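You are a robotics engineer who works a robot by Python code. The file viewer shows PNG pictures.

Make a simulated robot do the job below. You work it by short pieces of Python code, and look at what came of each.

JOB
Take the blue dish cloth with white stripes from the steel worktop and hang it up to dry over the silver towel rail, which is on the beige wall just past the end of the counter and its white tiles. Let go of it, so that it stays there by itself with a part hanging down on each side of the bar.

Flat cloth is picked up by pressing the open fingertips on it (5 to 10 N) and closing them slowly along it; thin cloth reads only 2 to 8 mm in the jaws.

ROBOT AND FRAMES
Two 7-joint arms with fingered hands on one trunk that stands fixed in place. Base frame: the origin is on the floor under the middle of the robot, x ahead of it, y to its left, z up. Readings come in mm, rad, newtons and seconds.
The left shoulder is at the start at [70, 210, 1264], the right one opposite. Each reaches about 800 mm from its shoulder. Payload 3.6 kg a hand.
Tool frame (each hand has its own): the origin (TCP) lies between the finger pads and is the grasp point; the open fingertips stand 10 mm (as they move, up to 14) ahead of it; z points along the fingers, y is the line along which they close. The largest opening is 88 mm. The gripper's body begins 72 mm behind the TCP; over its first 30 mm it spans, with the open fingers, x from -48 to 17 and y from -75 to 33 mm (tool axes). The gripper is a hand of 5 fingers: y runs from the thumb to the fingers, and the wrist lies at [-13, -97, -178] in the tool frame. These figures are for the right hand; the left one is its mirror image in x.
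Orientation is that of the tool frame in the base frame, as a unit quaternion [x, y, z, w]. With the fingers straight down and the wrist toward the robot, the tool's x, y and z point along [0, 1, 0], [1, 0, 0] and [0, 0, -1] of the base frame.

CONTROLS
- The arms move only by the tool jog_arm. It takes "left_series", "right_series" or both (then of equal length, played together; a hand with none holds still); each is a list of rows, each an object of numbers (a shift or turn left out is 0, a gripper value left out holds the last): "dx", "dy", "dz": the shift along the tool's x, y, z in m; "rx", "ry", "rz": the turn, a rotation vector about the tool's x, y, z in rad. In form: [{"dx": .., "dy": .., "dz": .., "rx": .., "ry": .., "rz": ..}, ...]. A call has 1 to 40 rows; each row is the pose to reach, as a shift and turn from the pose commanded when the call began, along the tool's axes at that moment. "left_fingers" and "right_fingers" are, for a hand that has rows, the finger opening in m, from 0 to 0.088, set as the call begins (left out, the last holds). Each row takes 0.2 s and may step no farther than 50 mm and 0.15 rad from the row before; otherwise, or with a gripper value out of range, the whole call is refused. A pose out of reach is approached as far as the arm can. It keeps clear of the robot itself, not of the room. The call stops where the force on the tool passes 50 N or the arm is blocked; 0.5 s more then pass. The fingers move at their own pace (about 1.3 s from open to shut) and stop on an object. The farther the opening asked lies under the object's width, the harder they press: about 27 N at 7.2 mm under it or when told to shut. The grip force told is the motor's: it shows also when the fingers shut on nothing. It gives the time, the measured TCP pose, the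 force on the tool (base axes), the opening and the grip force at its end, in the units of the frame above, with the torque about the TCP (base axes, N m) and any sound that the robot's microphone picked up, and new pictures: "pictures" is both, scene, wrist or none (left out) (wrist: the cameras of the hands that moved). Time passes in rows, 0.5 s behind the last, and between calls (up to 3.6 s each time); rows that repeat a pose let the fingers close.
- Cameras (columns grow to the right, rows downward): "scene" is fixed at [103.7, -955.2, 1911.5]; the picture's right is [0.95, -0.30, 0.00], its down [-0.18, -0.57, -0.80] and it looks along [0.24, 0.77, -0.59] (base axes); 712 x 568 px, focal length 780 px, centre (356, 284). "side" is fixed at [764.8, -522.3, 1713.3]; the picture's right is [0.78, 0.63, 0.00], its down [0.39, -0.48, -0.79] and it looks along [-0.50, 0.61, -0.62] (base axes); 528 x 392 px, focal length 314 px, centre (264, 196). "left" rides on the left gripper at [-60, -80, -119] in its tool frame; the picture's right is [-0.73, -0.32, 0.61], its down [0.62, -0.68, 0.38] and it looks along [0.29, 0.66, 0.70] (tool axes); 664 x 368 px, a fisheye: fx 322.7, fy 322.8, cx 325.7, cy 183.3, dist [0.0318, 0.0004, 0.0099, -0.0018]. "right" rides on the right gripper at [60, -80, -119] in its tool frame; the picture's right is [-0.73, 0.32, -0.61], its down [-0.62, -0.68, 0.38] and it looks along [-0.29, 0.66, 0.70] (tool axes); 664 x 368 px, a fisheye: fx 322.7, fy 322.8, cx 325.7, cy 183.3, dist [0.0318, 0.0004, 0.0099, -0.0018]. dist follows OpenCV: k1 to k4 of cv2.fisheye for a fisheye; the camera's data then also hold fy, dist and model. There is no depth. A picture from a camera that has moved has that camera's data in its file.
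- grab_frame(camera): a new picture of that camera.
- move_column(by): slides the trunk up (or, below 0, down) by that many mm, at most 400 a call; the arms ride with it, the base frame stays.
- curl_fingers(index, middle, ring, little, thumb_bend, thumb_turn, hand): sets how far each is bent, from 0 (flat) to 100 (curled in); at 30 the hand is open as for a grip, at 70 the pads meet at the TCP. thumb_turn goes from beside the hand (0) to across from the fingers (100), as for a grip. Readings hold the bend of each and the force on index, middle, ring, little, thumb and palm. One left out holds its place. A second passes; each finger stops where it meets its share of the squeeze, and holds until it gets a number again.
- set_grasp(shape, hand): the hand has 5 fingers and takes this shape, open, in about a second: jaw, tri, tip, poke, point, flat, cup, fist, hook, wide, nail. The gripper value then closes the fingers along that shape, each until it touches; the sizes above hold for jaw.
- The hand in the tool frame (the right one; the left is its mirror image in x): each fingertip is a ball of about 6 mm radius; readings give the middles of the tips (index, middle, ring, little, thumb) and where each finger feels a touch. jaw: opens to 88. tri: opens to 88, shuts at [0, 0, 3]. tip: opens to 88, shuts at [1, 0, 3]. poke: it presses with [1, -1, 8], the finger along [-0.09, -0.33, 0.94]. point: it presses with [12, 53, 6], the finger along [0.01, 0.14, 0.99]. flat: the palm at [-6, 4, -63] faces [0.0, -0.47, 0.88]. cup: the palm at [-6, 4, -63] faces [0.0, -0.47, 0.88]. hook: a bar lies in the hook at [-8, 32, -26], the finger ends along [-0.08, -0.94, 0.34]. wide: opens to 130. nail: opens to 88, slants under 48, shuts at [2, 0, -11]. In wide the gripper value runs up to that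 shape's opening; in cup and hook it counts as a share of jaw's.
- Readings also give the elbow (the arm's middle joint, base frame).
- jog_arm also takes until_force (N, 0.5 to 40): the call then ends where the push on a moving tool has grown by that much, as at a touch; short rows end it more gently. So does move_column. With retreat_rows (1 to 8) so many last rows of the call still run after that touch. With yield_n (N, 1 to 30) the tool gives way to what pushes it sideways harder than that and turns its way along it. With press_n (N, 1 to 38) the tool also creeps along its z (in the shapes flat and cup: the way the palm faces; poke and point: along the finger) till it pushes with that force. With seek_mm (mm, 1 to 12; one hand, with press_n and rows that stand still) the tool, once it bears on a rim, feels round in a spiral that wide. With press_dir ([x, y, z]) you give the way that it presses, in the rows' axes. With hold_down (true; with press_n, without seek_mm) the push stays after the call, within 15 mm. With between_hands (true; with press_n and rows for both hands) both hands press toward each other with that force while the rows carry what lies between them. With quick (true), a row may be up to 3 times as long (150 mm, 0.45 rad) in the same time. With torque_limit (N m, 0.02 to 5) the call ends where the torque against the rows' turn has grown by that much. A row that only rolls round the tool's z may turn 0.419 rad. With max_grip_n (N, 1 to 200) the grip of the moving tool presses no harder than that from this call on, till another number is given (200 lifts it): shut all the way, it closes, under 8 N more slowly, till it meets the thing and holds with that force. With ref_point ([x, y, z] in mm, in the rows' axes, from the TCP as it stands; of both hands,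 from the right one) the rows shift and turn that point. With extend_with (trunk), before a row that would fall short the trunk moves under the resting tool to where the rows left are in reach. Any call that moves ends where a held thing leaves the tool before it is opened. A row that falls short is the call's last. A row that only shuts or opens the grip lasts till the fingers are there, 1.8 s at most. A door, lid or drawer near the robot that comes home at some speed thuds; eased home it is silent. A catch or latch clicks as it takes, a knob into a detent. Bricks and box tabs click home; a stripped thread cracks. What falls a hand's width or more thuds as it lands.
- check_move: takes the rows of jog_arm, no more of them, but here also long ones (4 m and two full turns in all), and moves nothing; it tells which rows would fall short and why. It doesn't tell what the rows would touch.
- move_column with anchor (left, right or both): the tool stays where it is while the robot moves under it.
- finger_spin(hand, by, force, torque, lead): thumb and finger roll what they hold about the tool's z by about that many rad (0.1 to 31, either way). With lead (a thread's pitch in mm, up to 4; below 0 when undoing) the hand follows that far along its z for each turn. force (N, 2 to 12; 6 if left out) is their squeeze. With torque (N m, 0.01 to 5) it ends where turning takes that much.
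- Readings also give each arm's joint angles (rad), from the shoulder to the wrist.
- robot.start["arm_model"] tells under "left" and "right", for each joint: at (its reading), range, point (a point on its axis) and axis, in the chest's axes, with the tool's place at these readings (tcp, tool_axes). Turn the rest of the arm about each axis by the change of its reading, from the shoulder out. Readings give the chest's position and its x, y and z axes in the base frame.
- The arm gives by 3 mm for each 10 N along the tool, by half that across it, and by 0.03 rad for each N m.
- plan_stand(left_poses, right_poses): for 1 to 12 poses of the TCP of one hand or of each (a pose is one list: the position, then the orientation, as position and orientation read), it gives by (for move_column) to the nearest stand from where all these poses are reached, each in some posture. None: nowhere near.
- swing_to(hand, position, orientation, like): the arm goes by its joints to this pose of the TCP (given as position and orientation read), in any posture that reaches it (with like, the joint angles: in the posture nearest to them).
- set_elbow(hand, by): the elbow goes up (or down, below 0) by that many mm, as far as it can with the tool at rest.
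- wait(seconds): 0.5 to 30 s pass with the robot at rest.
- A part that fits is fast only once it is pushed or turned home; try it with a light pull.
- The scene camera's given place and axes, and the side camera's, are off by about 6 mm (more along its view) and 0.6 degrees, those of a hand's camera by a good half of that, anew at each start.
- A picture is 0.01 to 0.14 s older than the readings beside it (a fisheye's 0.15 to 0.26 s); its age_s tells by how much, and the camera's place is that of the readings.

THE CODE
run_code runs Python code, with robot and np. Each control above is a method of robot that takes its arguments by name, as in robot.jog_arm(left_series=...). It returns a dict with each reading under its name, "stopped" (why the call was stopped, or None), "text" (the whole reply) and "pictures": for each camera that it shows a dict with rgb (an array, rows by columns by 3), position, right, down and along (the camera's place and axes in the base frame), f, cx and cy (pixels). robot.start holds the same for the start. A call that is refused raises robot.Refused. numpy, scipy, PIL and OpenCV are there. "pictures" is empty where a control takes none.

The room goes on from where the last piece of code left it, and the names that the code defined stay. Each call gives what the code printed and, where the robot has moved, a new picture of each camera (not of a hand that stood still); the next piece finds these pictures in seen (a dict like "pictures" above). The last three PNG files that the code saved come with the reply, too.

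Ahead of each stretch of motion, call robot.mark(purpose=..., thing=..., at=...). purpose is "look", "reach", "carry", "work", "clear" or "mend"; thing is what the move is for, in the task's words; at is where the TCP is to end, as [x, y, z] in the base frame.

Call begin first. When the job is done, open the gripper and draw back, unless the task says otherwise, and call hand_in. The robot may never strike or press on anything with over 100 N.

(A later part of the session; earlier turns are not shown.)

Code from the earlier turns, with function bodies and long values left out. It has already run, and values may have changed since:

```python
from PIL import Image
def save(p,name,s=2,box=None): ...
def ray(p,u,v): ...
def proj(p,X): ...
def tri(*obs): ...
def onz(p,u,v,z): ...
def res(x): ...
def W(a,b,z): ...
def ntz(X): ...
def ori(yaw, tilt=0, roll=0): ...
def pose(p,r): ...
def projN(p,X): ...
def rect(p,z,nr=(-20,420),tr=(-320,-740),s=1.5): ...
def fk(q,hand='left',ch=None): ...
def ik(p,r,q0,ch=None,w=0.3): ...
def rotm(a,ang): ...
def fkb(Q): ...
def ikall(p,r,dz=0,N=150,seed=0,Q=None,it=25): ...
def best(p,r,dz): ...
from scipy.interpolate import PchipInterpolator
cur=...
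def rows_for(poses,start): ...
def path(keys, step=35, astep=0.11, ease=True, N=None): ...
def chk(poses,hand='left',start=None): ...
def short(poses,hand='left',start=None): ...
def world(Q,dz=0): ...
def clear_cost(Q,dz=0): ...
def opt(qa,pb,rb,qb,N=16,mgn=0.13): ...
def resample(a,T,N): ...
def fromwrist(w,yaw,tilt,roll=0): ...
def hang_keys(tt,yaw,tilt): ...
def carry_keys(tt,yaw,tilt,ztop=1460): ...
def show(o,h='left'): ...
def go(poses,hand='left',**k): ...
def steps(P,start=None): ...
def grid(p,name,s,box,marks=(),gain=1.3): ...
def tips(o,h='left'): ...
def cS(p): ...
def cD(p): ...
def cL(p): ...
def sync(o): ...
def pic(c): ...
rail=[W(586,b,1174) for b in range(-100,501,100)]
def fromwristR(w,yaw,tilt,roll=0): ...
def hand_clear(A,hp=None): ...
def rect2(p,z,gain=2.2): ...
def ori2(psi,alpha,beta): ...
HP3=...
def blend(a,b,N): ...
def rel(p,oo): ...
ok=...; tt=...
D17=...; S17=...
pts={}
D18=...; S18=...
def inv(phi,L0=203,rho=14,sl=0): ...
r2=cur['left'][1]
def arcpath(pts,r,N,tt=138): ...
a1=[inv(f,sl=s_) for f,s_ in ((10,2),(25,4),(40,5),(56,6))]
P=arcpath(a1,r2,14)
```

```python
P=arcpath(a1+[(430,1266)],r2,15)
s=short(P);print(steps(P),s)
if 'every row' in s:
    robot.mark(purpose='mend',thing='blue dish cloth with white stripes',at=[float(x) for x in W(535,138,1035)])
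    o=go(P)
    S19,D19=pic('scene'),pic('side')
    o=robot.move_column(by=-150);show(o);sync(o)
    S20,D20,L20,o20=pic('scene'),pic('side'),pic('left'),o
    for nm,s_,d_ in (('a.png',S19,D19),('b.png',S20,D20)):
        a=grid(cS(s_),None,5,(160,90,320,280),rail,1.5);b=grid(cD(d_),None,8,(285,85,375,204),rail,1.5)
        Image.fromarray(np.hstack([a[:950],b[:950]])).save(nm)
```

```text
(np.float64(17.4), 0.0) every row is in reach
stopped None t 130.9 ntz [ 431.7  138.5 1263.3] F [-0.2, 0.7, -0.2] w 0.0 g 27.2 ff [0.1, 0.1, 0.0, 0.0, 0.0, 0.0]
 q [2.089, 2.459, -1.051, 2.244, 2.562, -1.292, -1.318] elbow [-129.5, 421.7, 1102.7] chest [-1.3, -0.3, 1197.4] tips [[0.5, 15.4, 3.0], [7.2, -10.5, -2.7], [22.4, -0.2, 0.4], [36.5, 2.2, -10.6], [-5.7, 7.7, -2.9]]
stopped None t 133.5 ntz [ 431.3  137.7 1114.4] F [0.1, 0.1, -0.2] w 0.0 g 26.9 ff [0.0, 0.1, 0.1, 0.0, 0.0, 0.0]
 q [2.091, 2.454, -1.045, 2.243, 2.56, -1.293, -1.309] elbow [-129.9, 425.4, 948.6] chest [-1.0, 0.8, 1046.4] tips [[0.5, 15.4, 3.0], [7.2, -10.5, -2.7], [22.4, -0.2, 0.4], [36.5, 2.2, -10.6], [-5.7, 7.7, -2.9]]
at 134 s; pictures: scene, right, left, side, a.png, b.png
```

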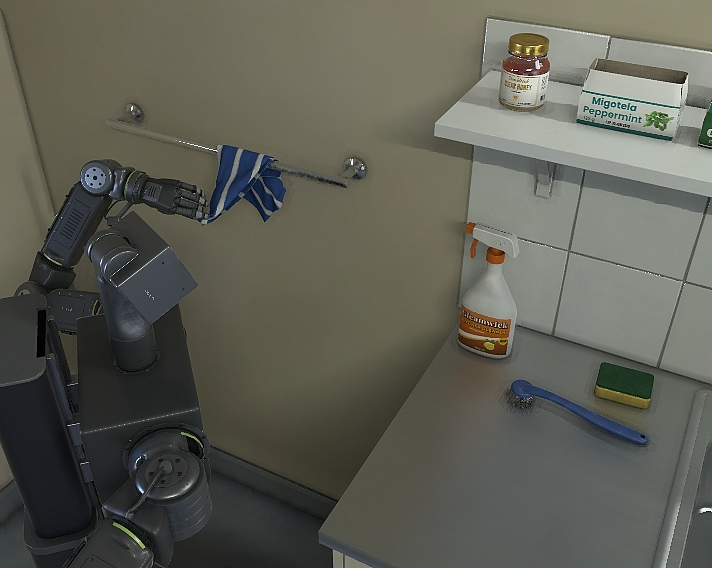

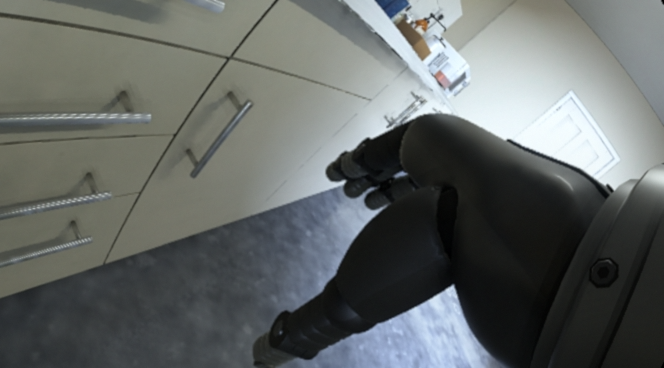

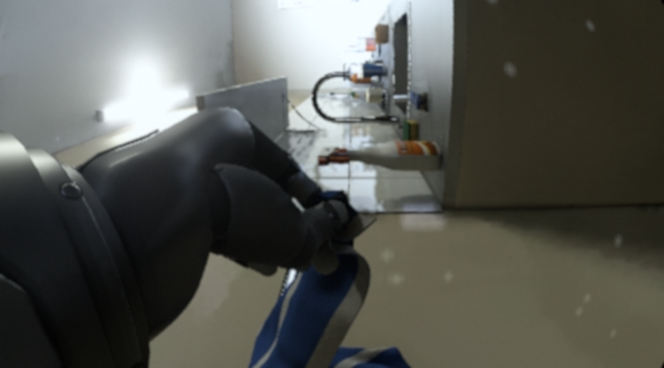

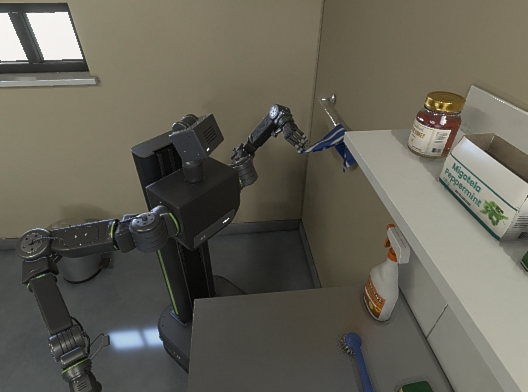

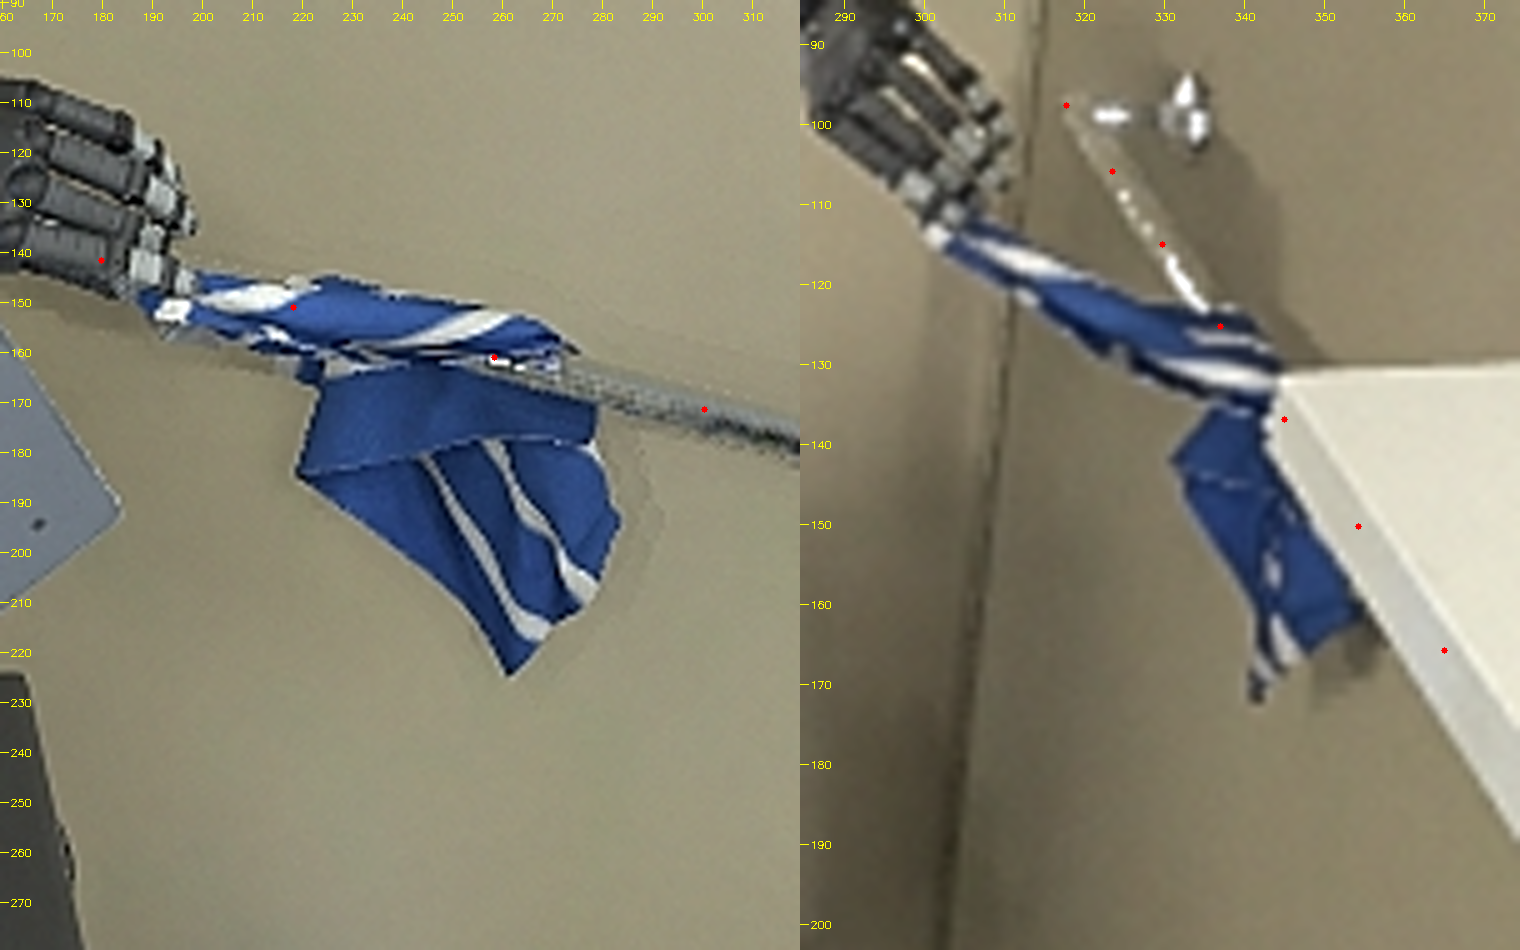

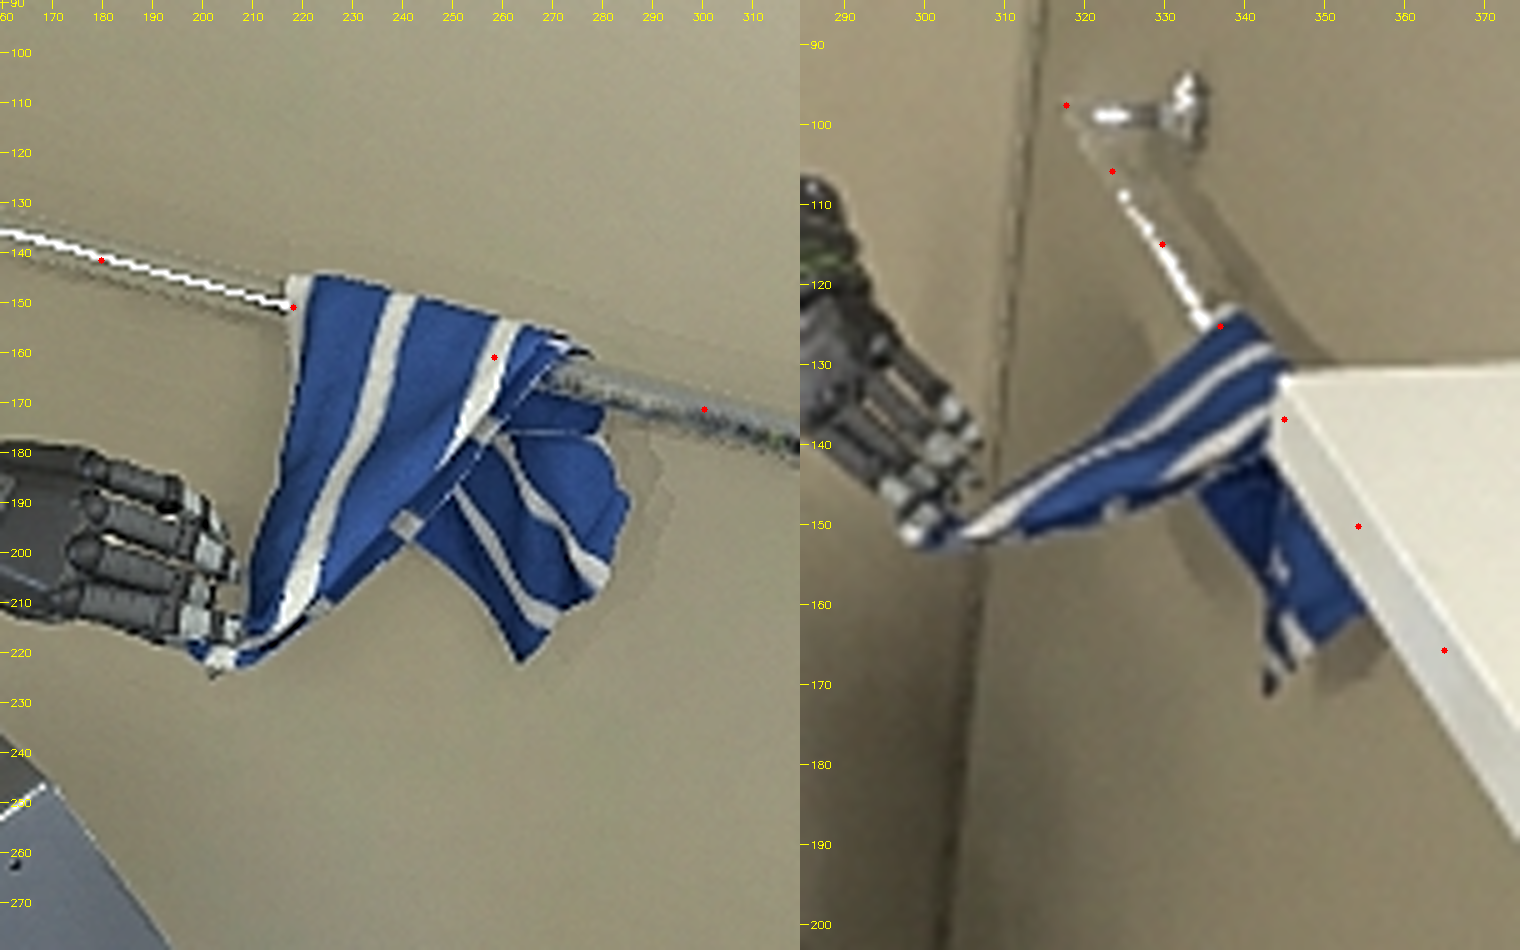

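```python
print('tip',ntz(tri((cS(S20),263.5,222),(cD(D20),343,171))[0]).round())
P=arcpath([(462,1072),(500,1046),(542,1031)],r2,12)
backp=[(W(500,145,1035),r2),(W(450,160,1050),r2)]
s=short(P+backp);print(steps(P),s[:300])
if 'every row' in s:
    o=go(P)
    S21,D21,L21,o21=pic('scene'),pic('side'),pic('left'),o
    a=grid(cS(S21),None,6,(180,120,310,270),rail,1.5);b=grid(cD(D21),None,9,(300,100,375,200),rail,1.5)
    Image.fromarray(np.hstack([a[:900],b[:900]])).save('a.png')
```

```text
tip [ 610.  117. 1011.]
(np.float64(14.3), 0.007) every row is in reach
stopped None t 136.9 ntz [ 543.6  137.8 1030.4] F [-0.1, -0.7, 0.0] w 0.0 g 26.6 ff [0.0, 0.0, 0.0, 0.0, 0.0, 0.1]
 q [2.182, 2.379, -1.501, 2.042, 2.367, -1.223, -1.634] elbow [-94.7, 442.3, 934.6] chest [-0.8, 0.9, 1046.5] tips [[0.5, 15.4, 3.0], [7.2, -10.5, -2.7], [22.4, -0.2, 0.4], [36.5, 2.2, -10.6], [-5.7, 7.7, -2.9]]
at 137 s; pictures: scene, left, side, a.png
```

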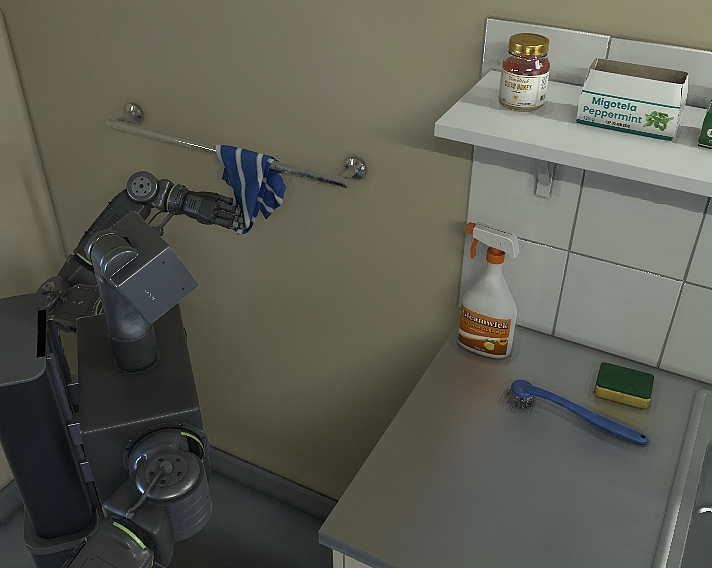

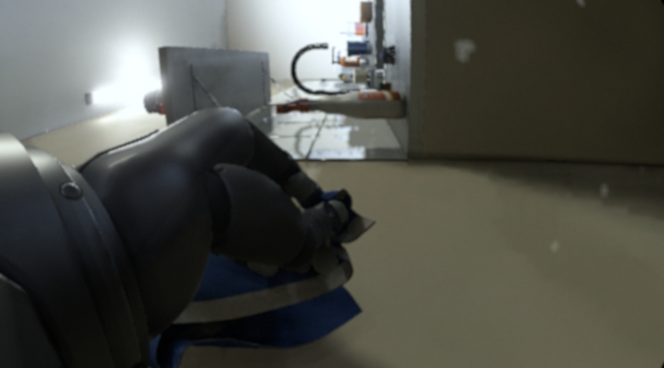

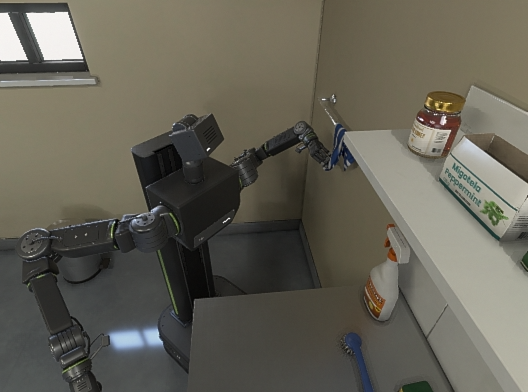

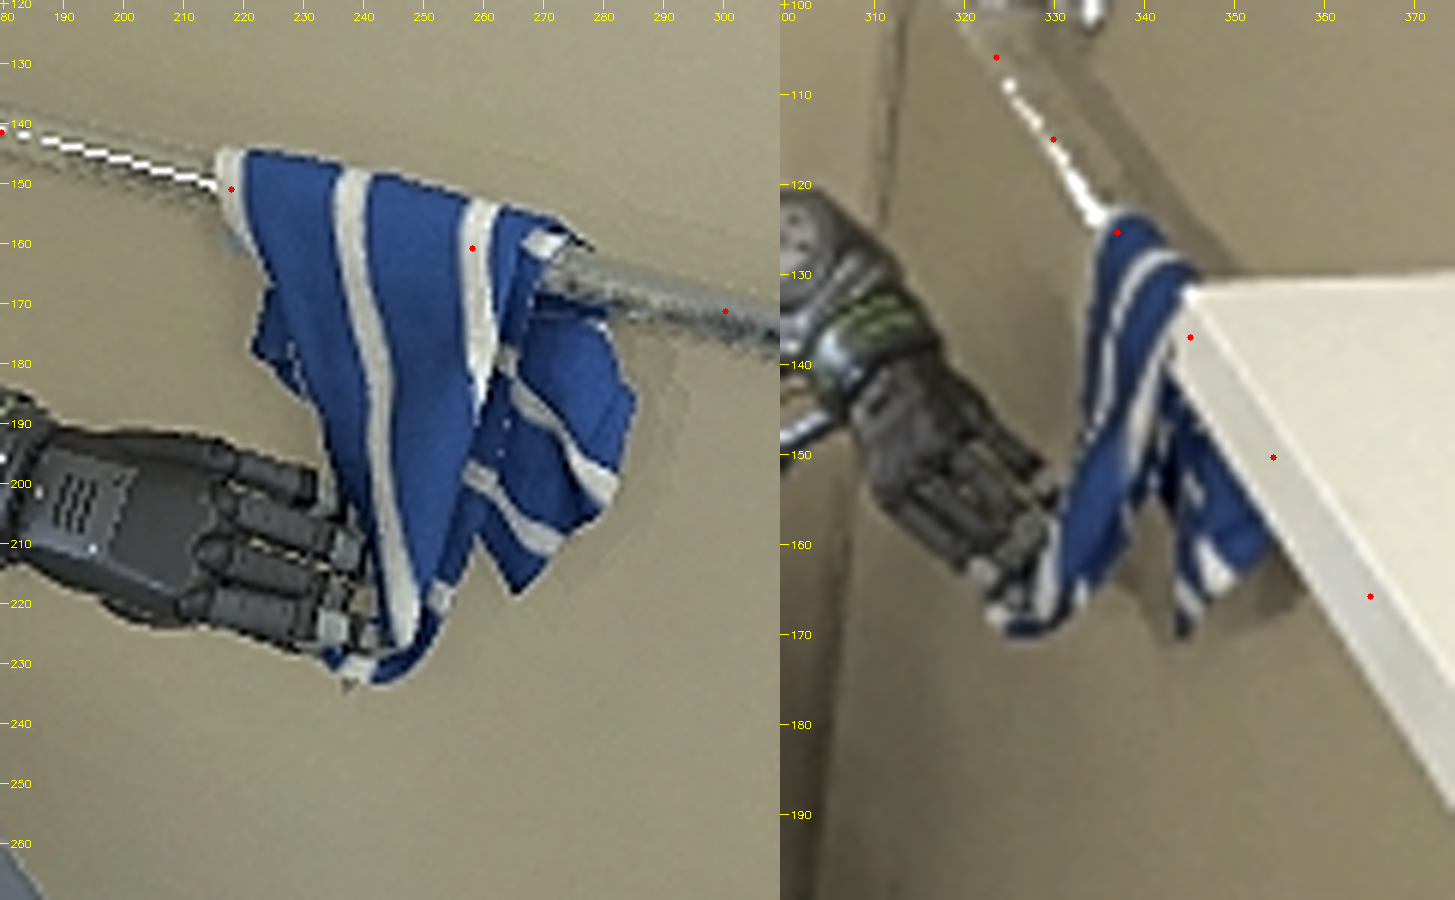

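```python
print('tip',ntz(tri((cS(S21),265.5,218.5),(cD(D21),344,170))[0]).round())
P=blend(cur['left'],(W(541,138,1046),r2),3);P=P+[P[-1]]*5
o=go(P)
S22,D22=pic('scene'),pic('side')
a=grid(cS(S21),None,6,(190,120,310,250),rail,1.5);b=grid(cS(S22),None,6,(190,120,310,250),rail,1.5)
Image.fromarray(np.hstack([a,b])).save('a.png')
a=grid(cD(D21),None,9,(305,110,370,185),rail,1.5);b=grid(cD(D22),None,9,(305,110,370,185),rail,1.5)
Image.fromarray(np.hstack([a,b])).save('b.png')
```

```text
tip [ 611.  112. 1020.]
stopped None t 138.6 ntz [ 540.9  138.3 1044.8] F [0.8, -0.8, -0.1] w 0.0 g 27.2 ff [0.1, 0.1, 0.0, 0.0, 0.0, 0.0]
 q [2.169, 2.354, -1.457, 2.037, 2.375, -1.227, -1.597] elbow [-93.2, 448.3, 940.7] chest [-0.8, 1.0, 1046.5] tips [[0.5, 15.4, 3.0], [7.2, -10.5, -2.7], [22.4, -0.2, 0.4], [36.5, 2.2, -10.6], [-5.7, 7.7, -2.9]]
at 139 s; pictures: scene, left, side, a.png, b.png
```

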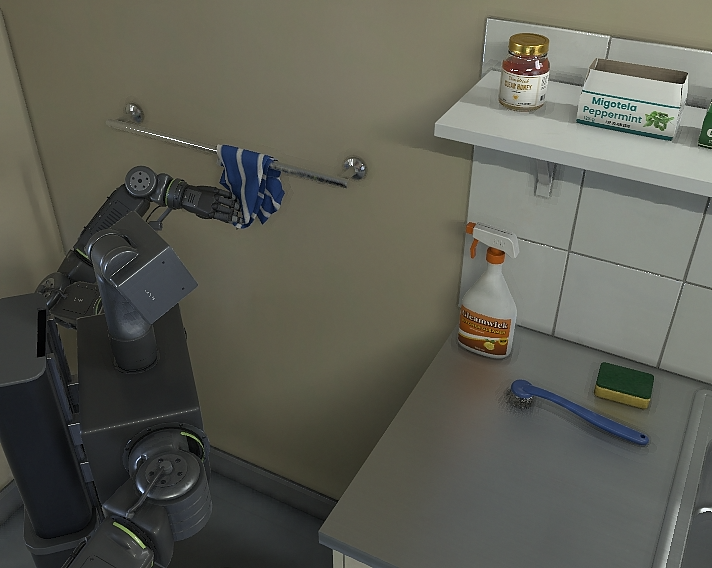

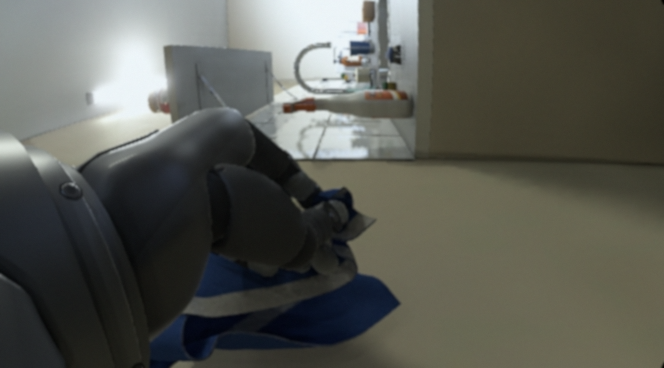

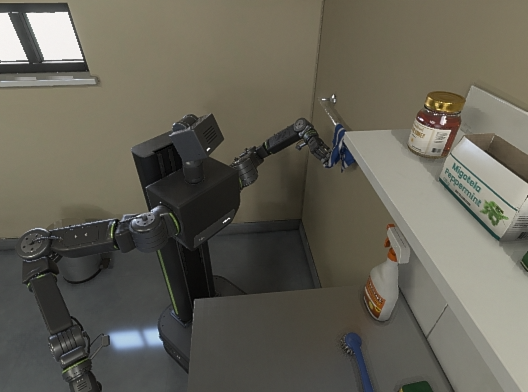

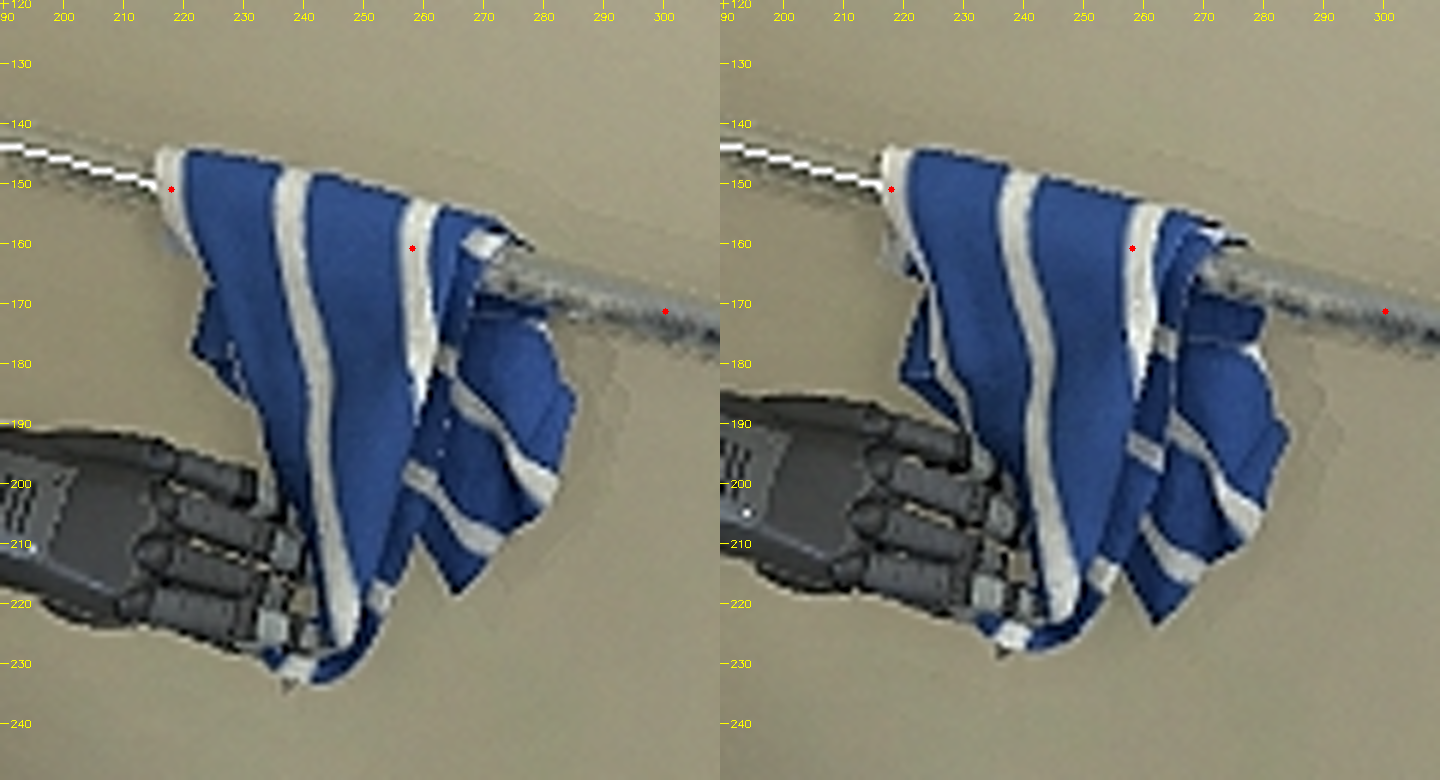

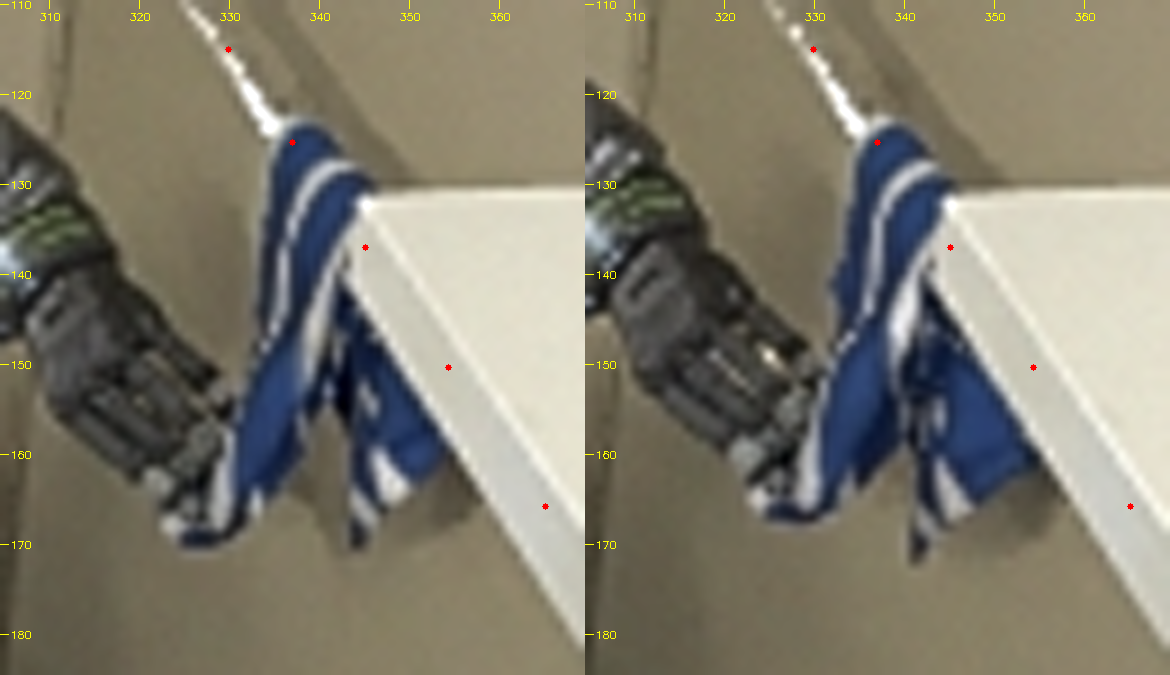

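```python
print('tip',ntz(tri((cS(S22),262.5,224),(cD(D22),341.5,172))[0]).round())
robot.mark(purpose='clear',thing='blue dish cloth with white stripes',at=[float(x) for x in W(440,165,1070)])
o=go([cur['left']]*6,left_fingers=0.04)
S23,D23=pic('scene'),pic('side')
a=grid(cS(S23),None,6,(180,120,310,280),rail,1.5);b=grid(cD(D23),None,9,(300,100,375,207),rail,1.5)
Image.fromarray(np.hstack([a[:960],b[:960]])).save('a.png')
```

```text
tip [ 604.  116. 1008.]
stopped None t 140.8 ntz [ 540.8  138.2 1044.8] F [0.1, -0.2, 0.1] w 40.7 g 0.0 ff [0.0, 0.0, 0.0, 0.0, 0.0, 0.0]
 q [2.171, 2.354, -1.457, 2.037, 2.375, -1.229, -1.597] elbow [-93.2, 448.3, 940.7] chest [-0.8, 1.0, 1046.5] tips [[-4.7, 26.6, 2.7], [8.9, 27.0, 2.6], [23.3, 26.3, -0.7], [36.3, 28.2, -9.9], [-0.5, -27.2, 2.1]]
at 141 s; pictures: scene, left, side, a.png
```

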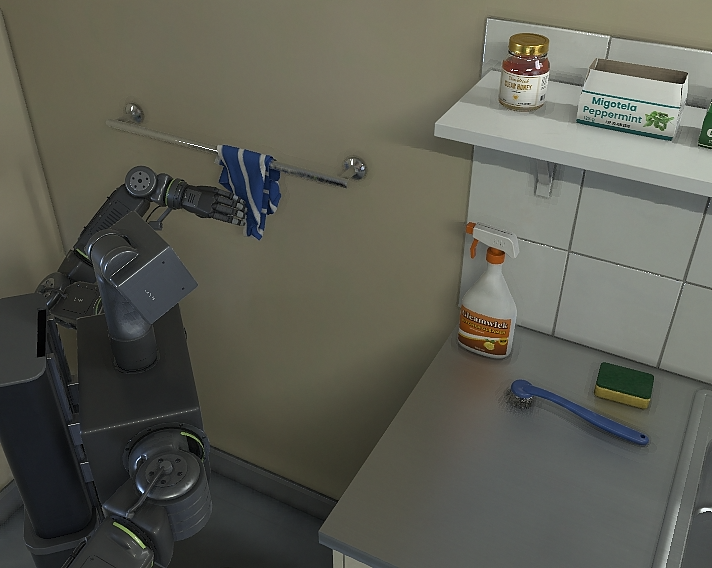

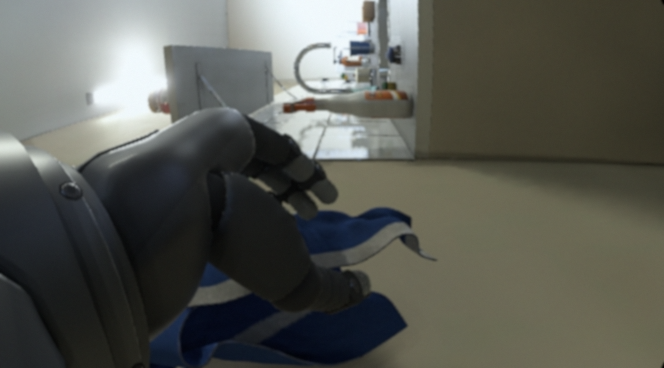

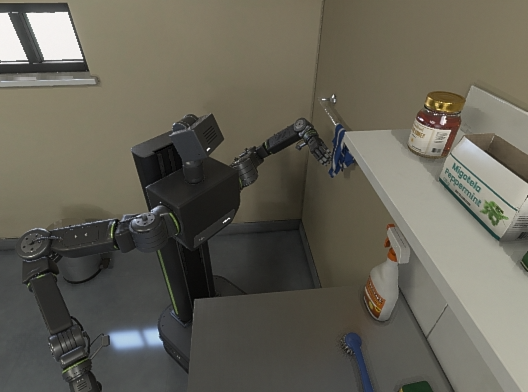

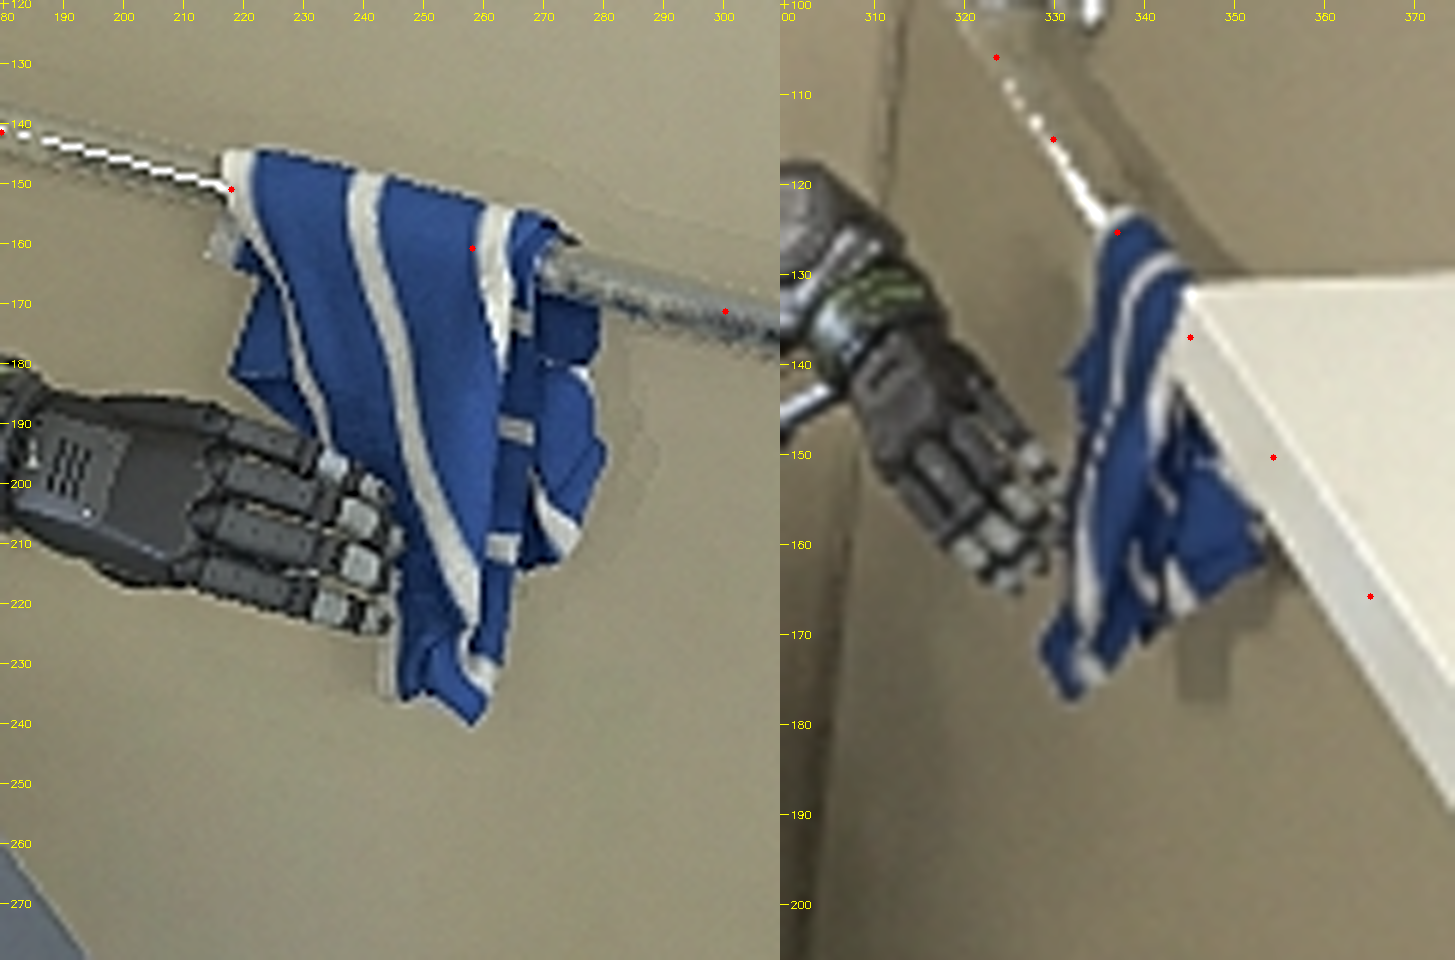

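```python
P=path_=None
for end in (W(430,175,1080),W(440,170,1080),W(450,160,1070)):
    K=np.array([cur['left'][0],W(505,145,1050),end]);s_=np.r_[0,np.cumsum(np.linalg.norm(np.diff(K,axis=0),axis=1))]
    w=np.ones(8);w[0]=w[-1]=0.35;w[1]=w[-2]=0.75
    P=[(p,r2) for p in PchipInterpolator(s_,K)(np.minimum(np.cumsum(w)/w.sum(),1)*s_[-1])]
    s=short(P);print(s[:150])
    if 'every row' in s: break
robot.mark(purpose='clear',thing='blue dish cloth with white stripes',at=[float(x) for x in end])
o=go(P)
S24,D24=pic('scene'),pic('side')
o=robot.wait(seconds=6)
S25,D25=pic('scene'),pic('side')
a=grid(cS(S24),None,6,(190,120,310,270),rail,1.5);b=grid(cS(S25),None,6,(190,120,310,270),rail,1.5)
Image.fromarray(np.hstack([a,b])).save('a.png')
a=grid(cD(D24),None,9,(305,110,370,190),rail,1.5);b=grid(cD(D25),None,9,(305,110,370,190),rail,1.5)
Image.fromarray(np.hstack([a,b])).save('b.png')
```

```text
left hand would fall short: row 8 (row 8: joint 2, 6 at its end (1 is at the shoulder); short by 4.0 mm and 0.0 rad; another posture of the arm reache
every row is in reach
stopped None t 144.4 ntz [ 439.9  170.7 1079.1] F [0.4, -0.1, 0.0] w 40.7 g 0.0 ff [0.0, 0.0, 0.0, 0.0, 0.0, 0.0]
 q [2.154, 2.548, -1.152, 2.185, 2.541, -1.395, -1.447] elbow [-133.5, 405.1, 924.1] chest [-1.1, 0.7, 1046.5] tips [[-4.7, 26.6, 2.7], [8.9, 27.0, 2.6], [23.3, 26.3, -0.7], [36.3, 28.2, -9.9], [-0.5, -27.2, 2.1]]
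at 150 s; pictures: scene, left, side, a.png, b.png
```

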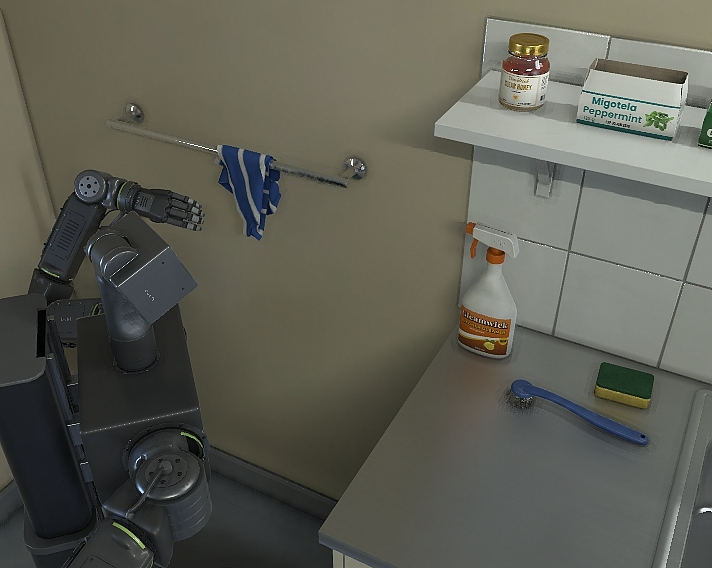

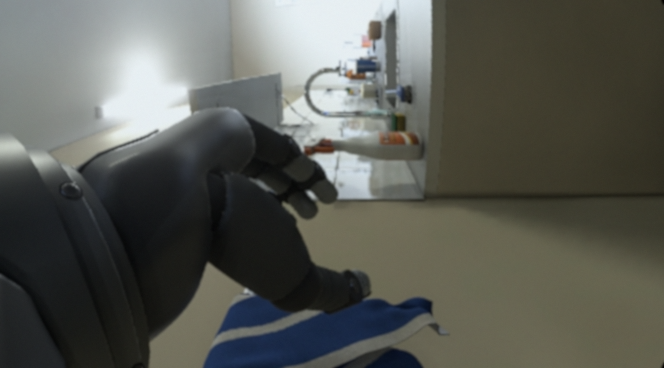

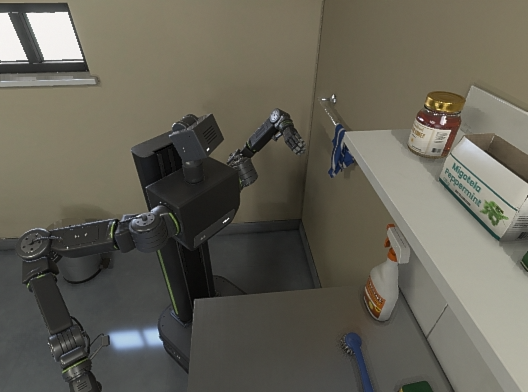

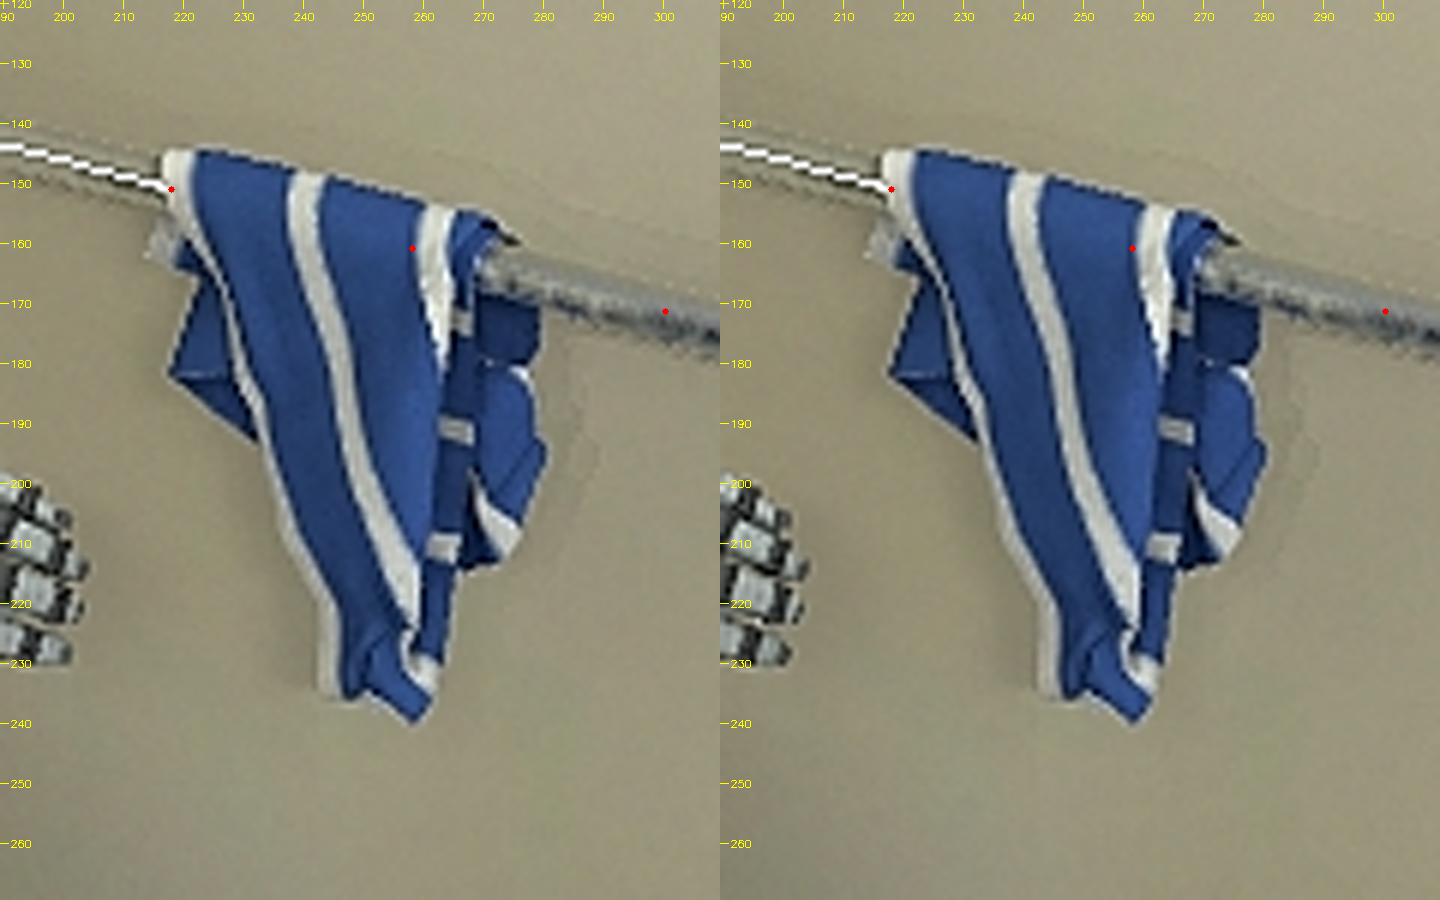

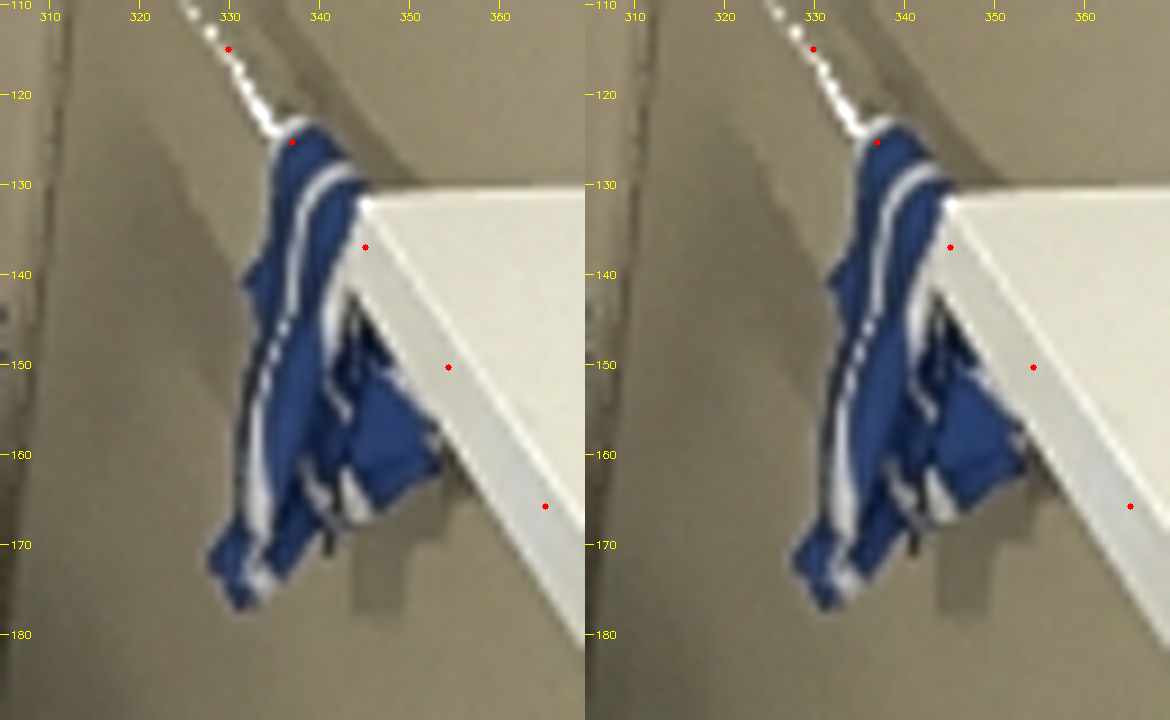

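Request:
hand_in()

```text
Handed in.
```

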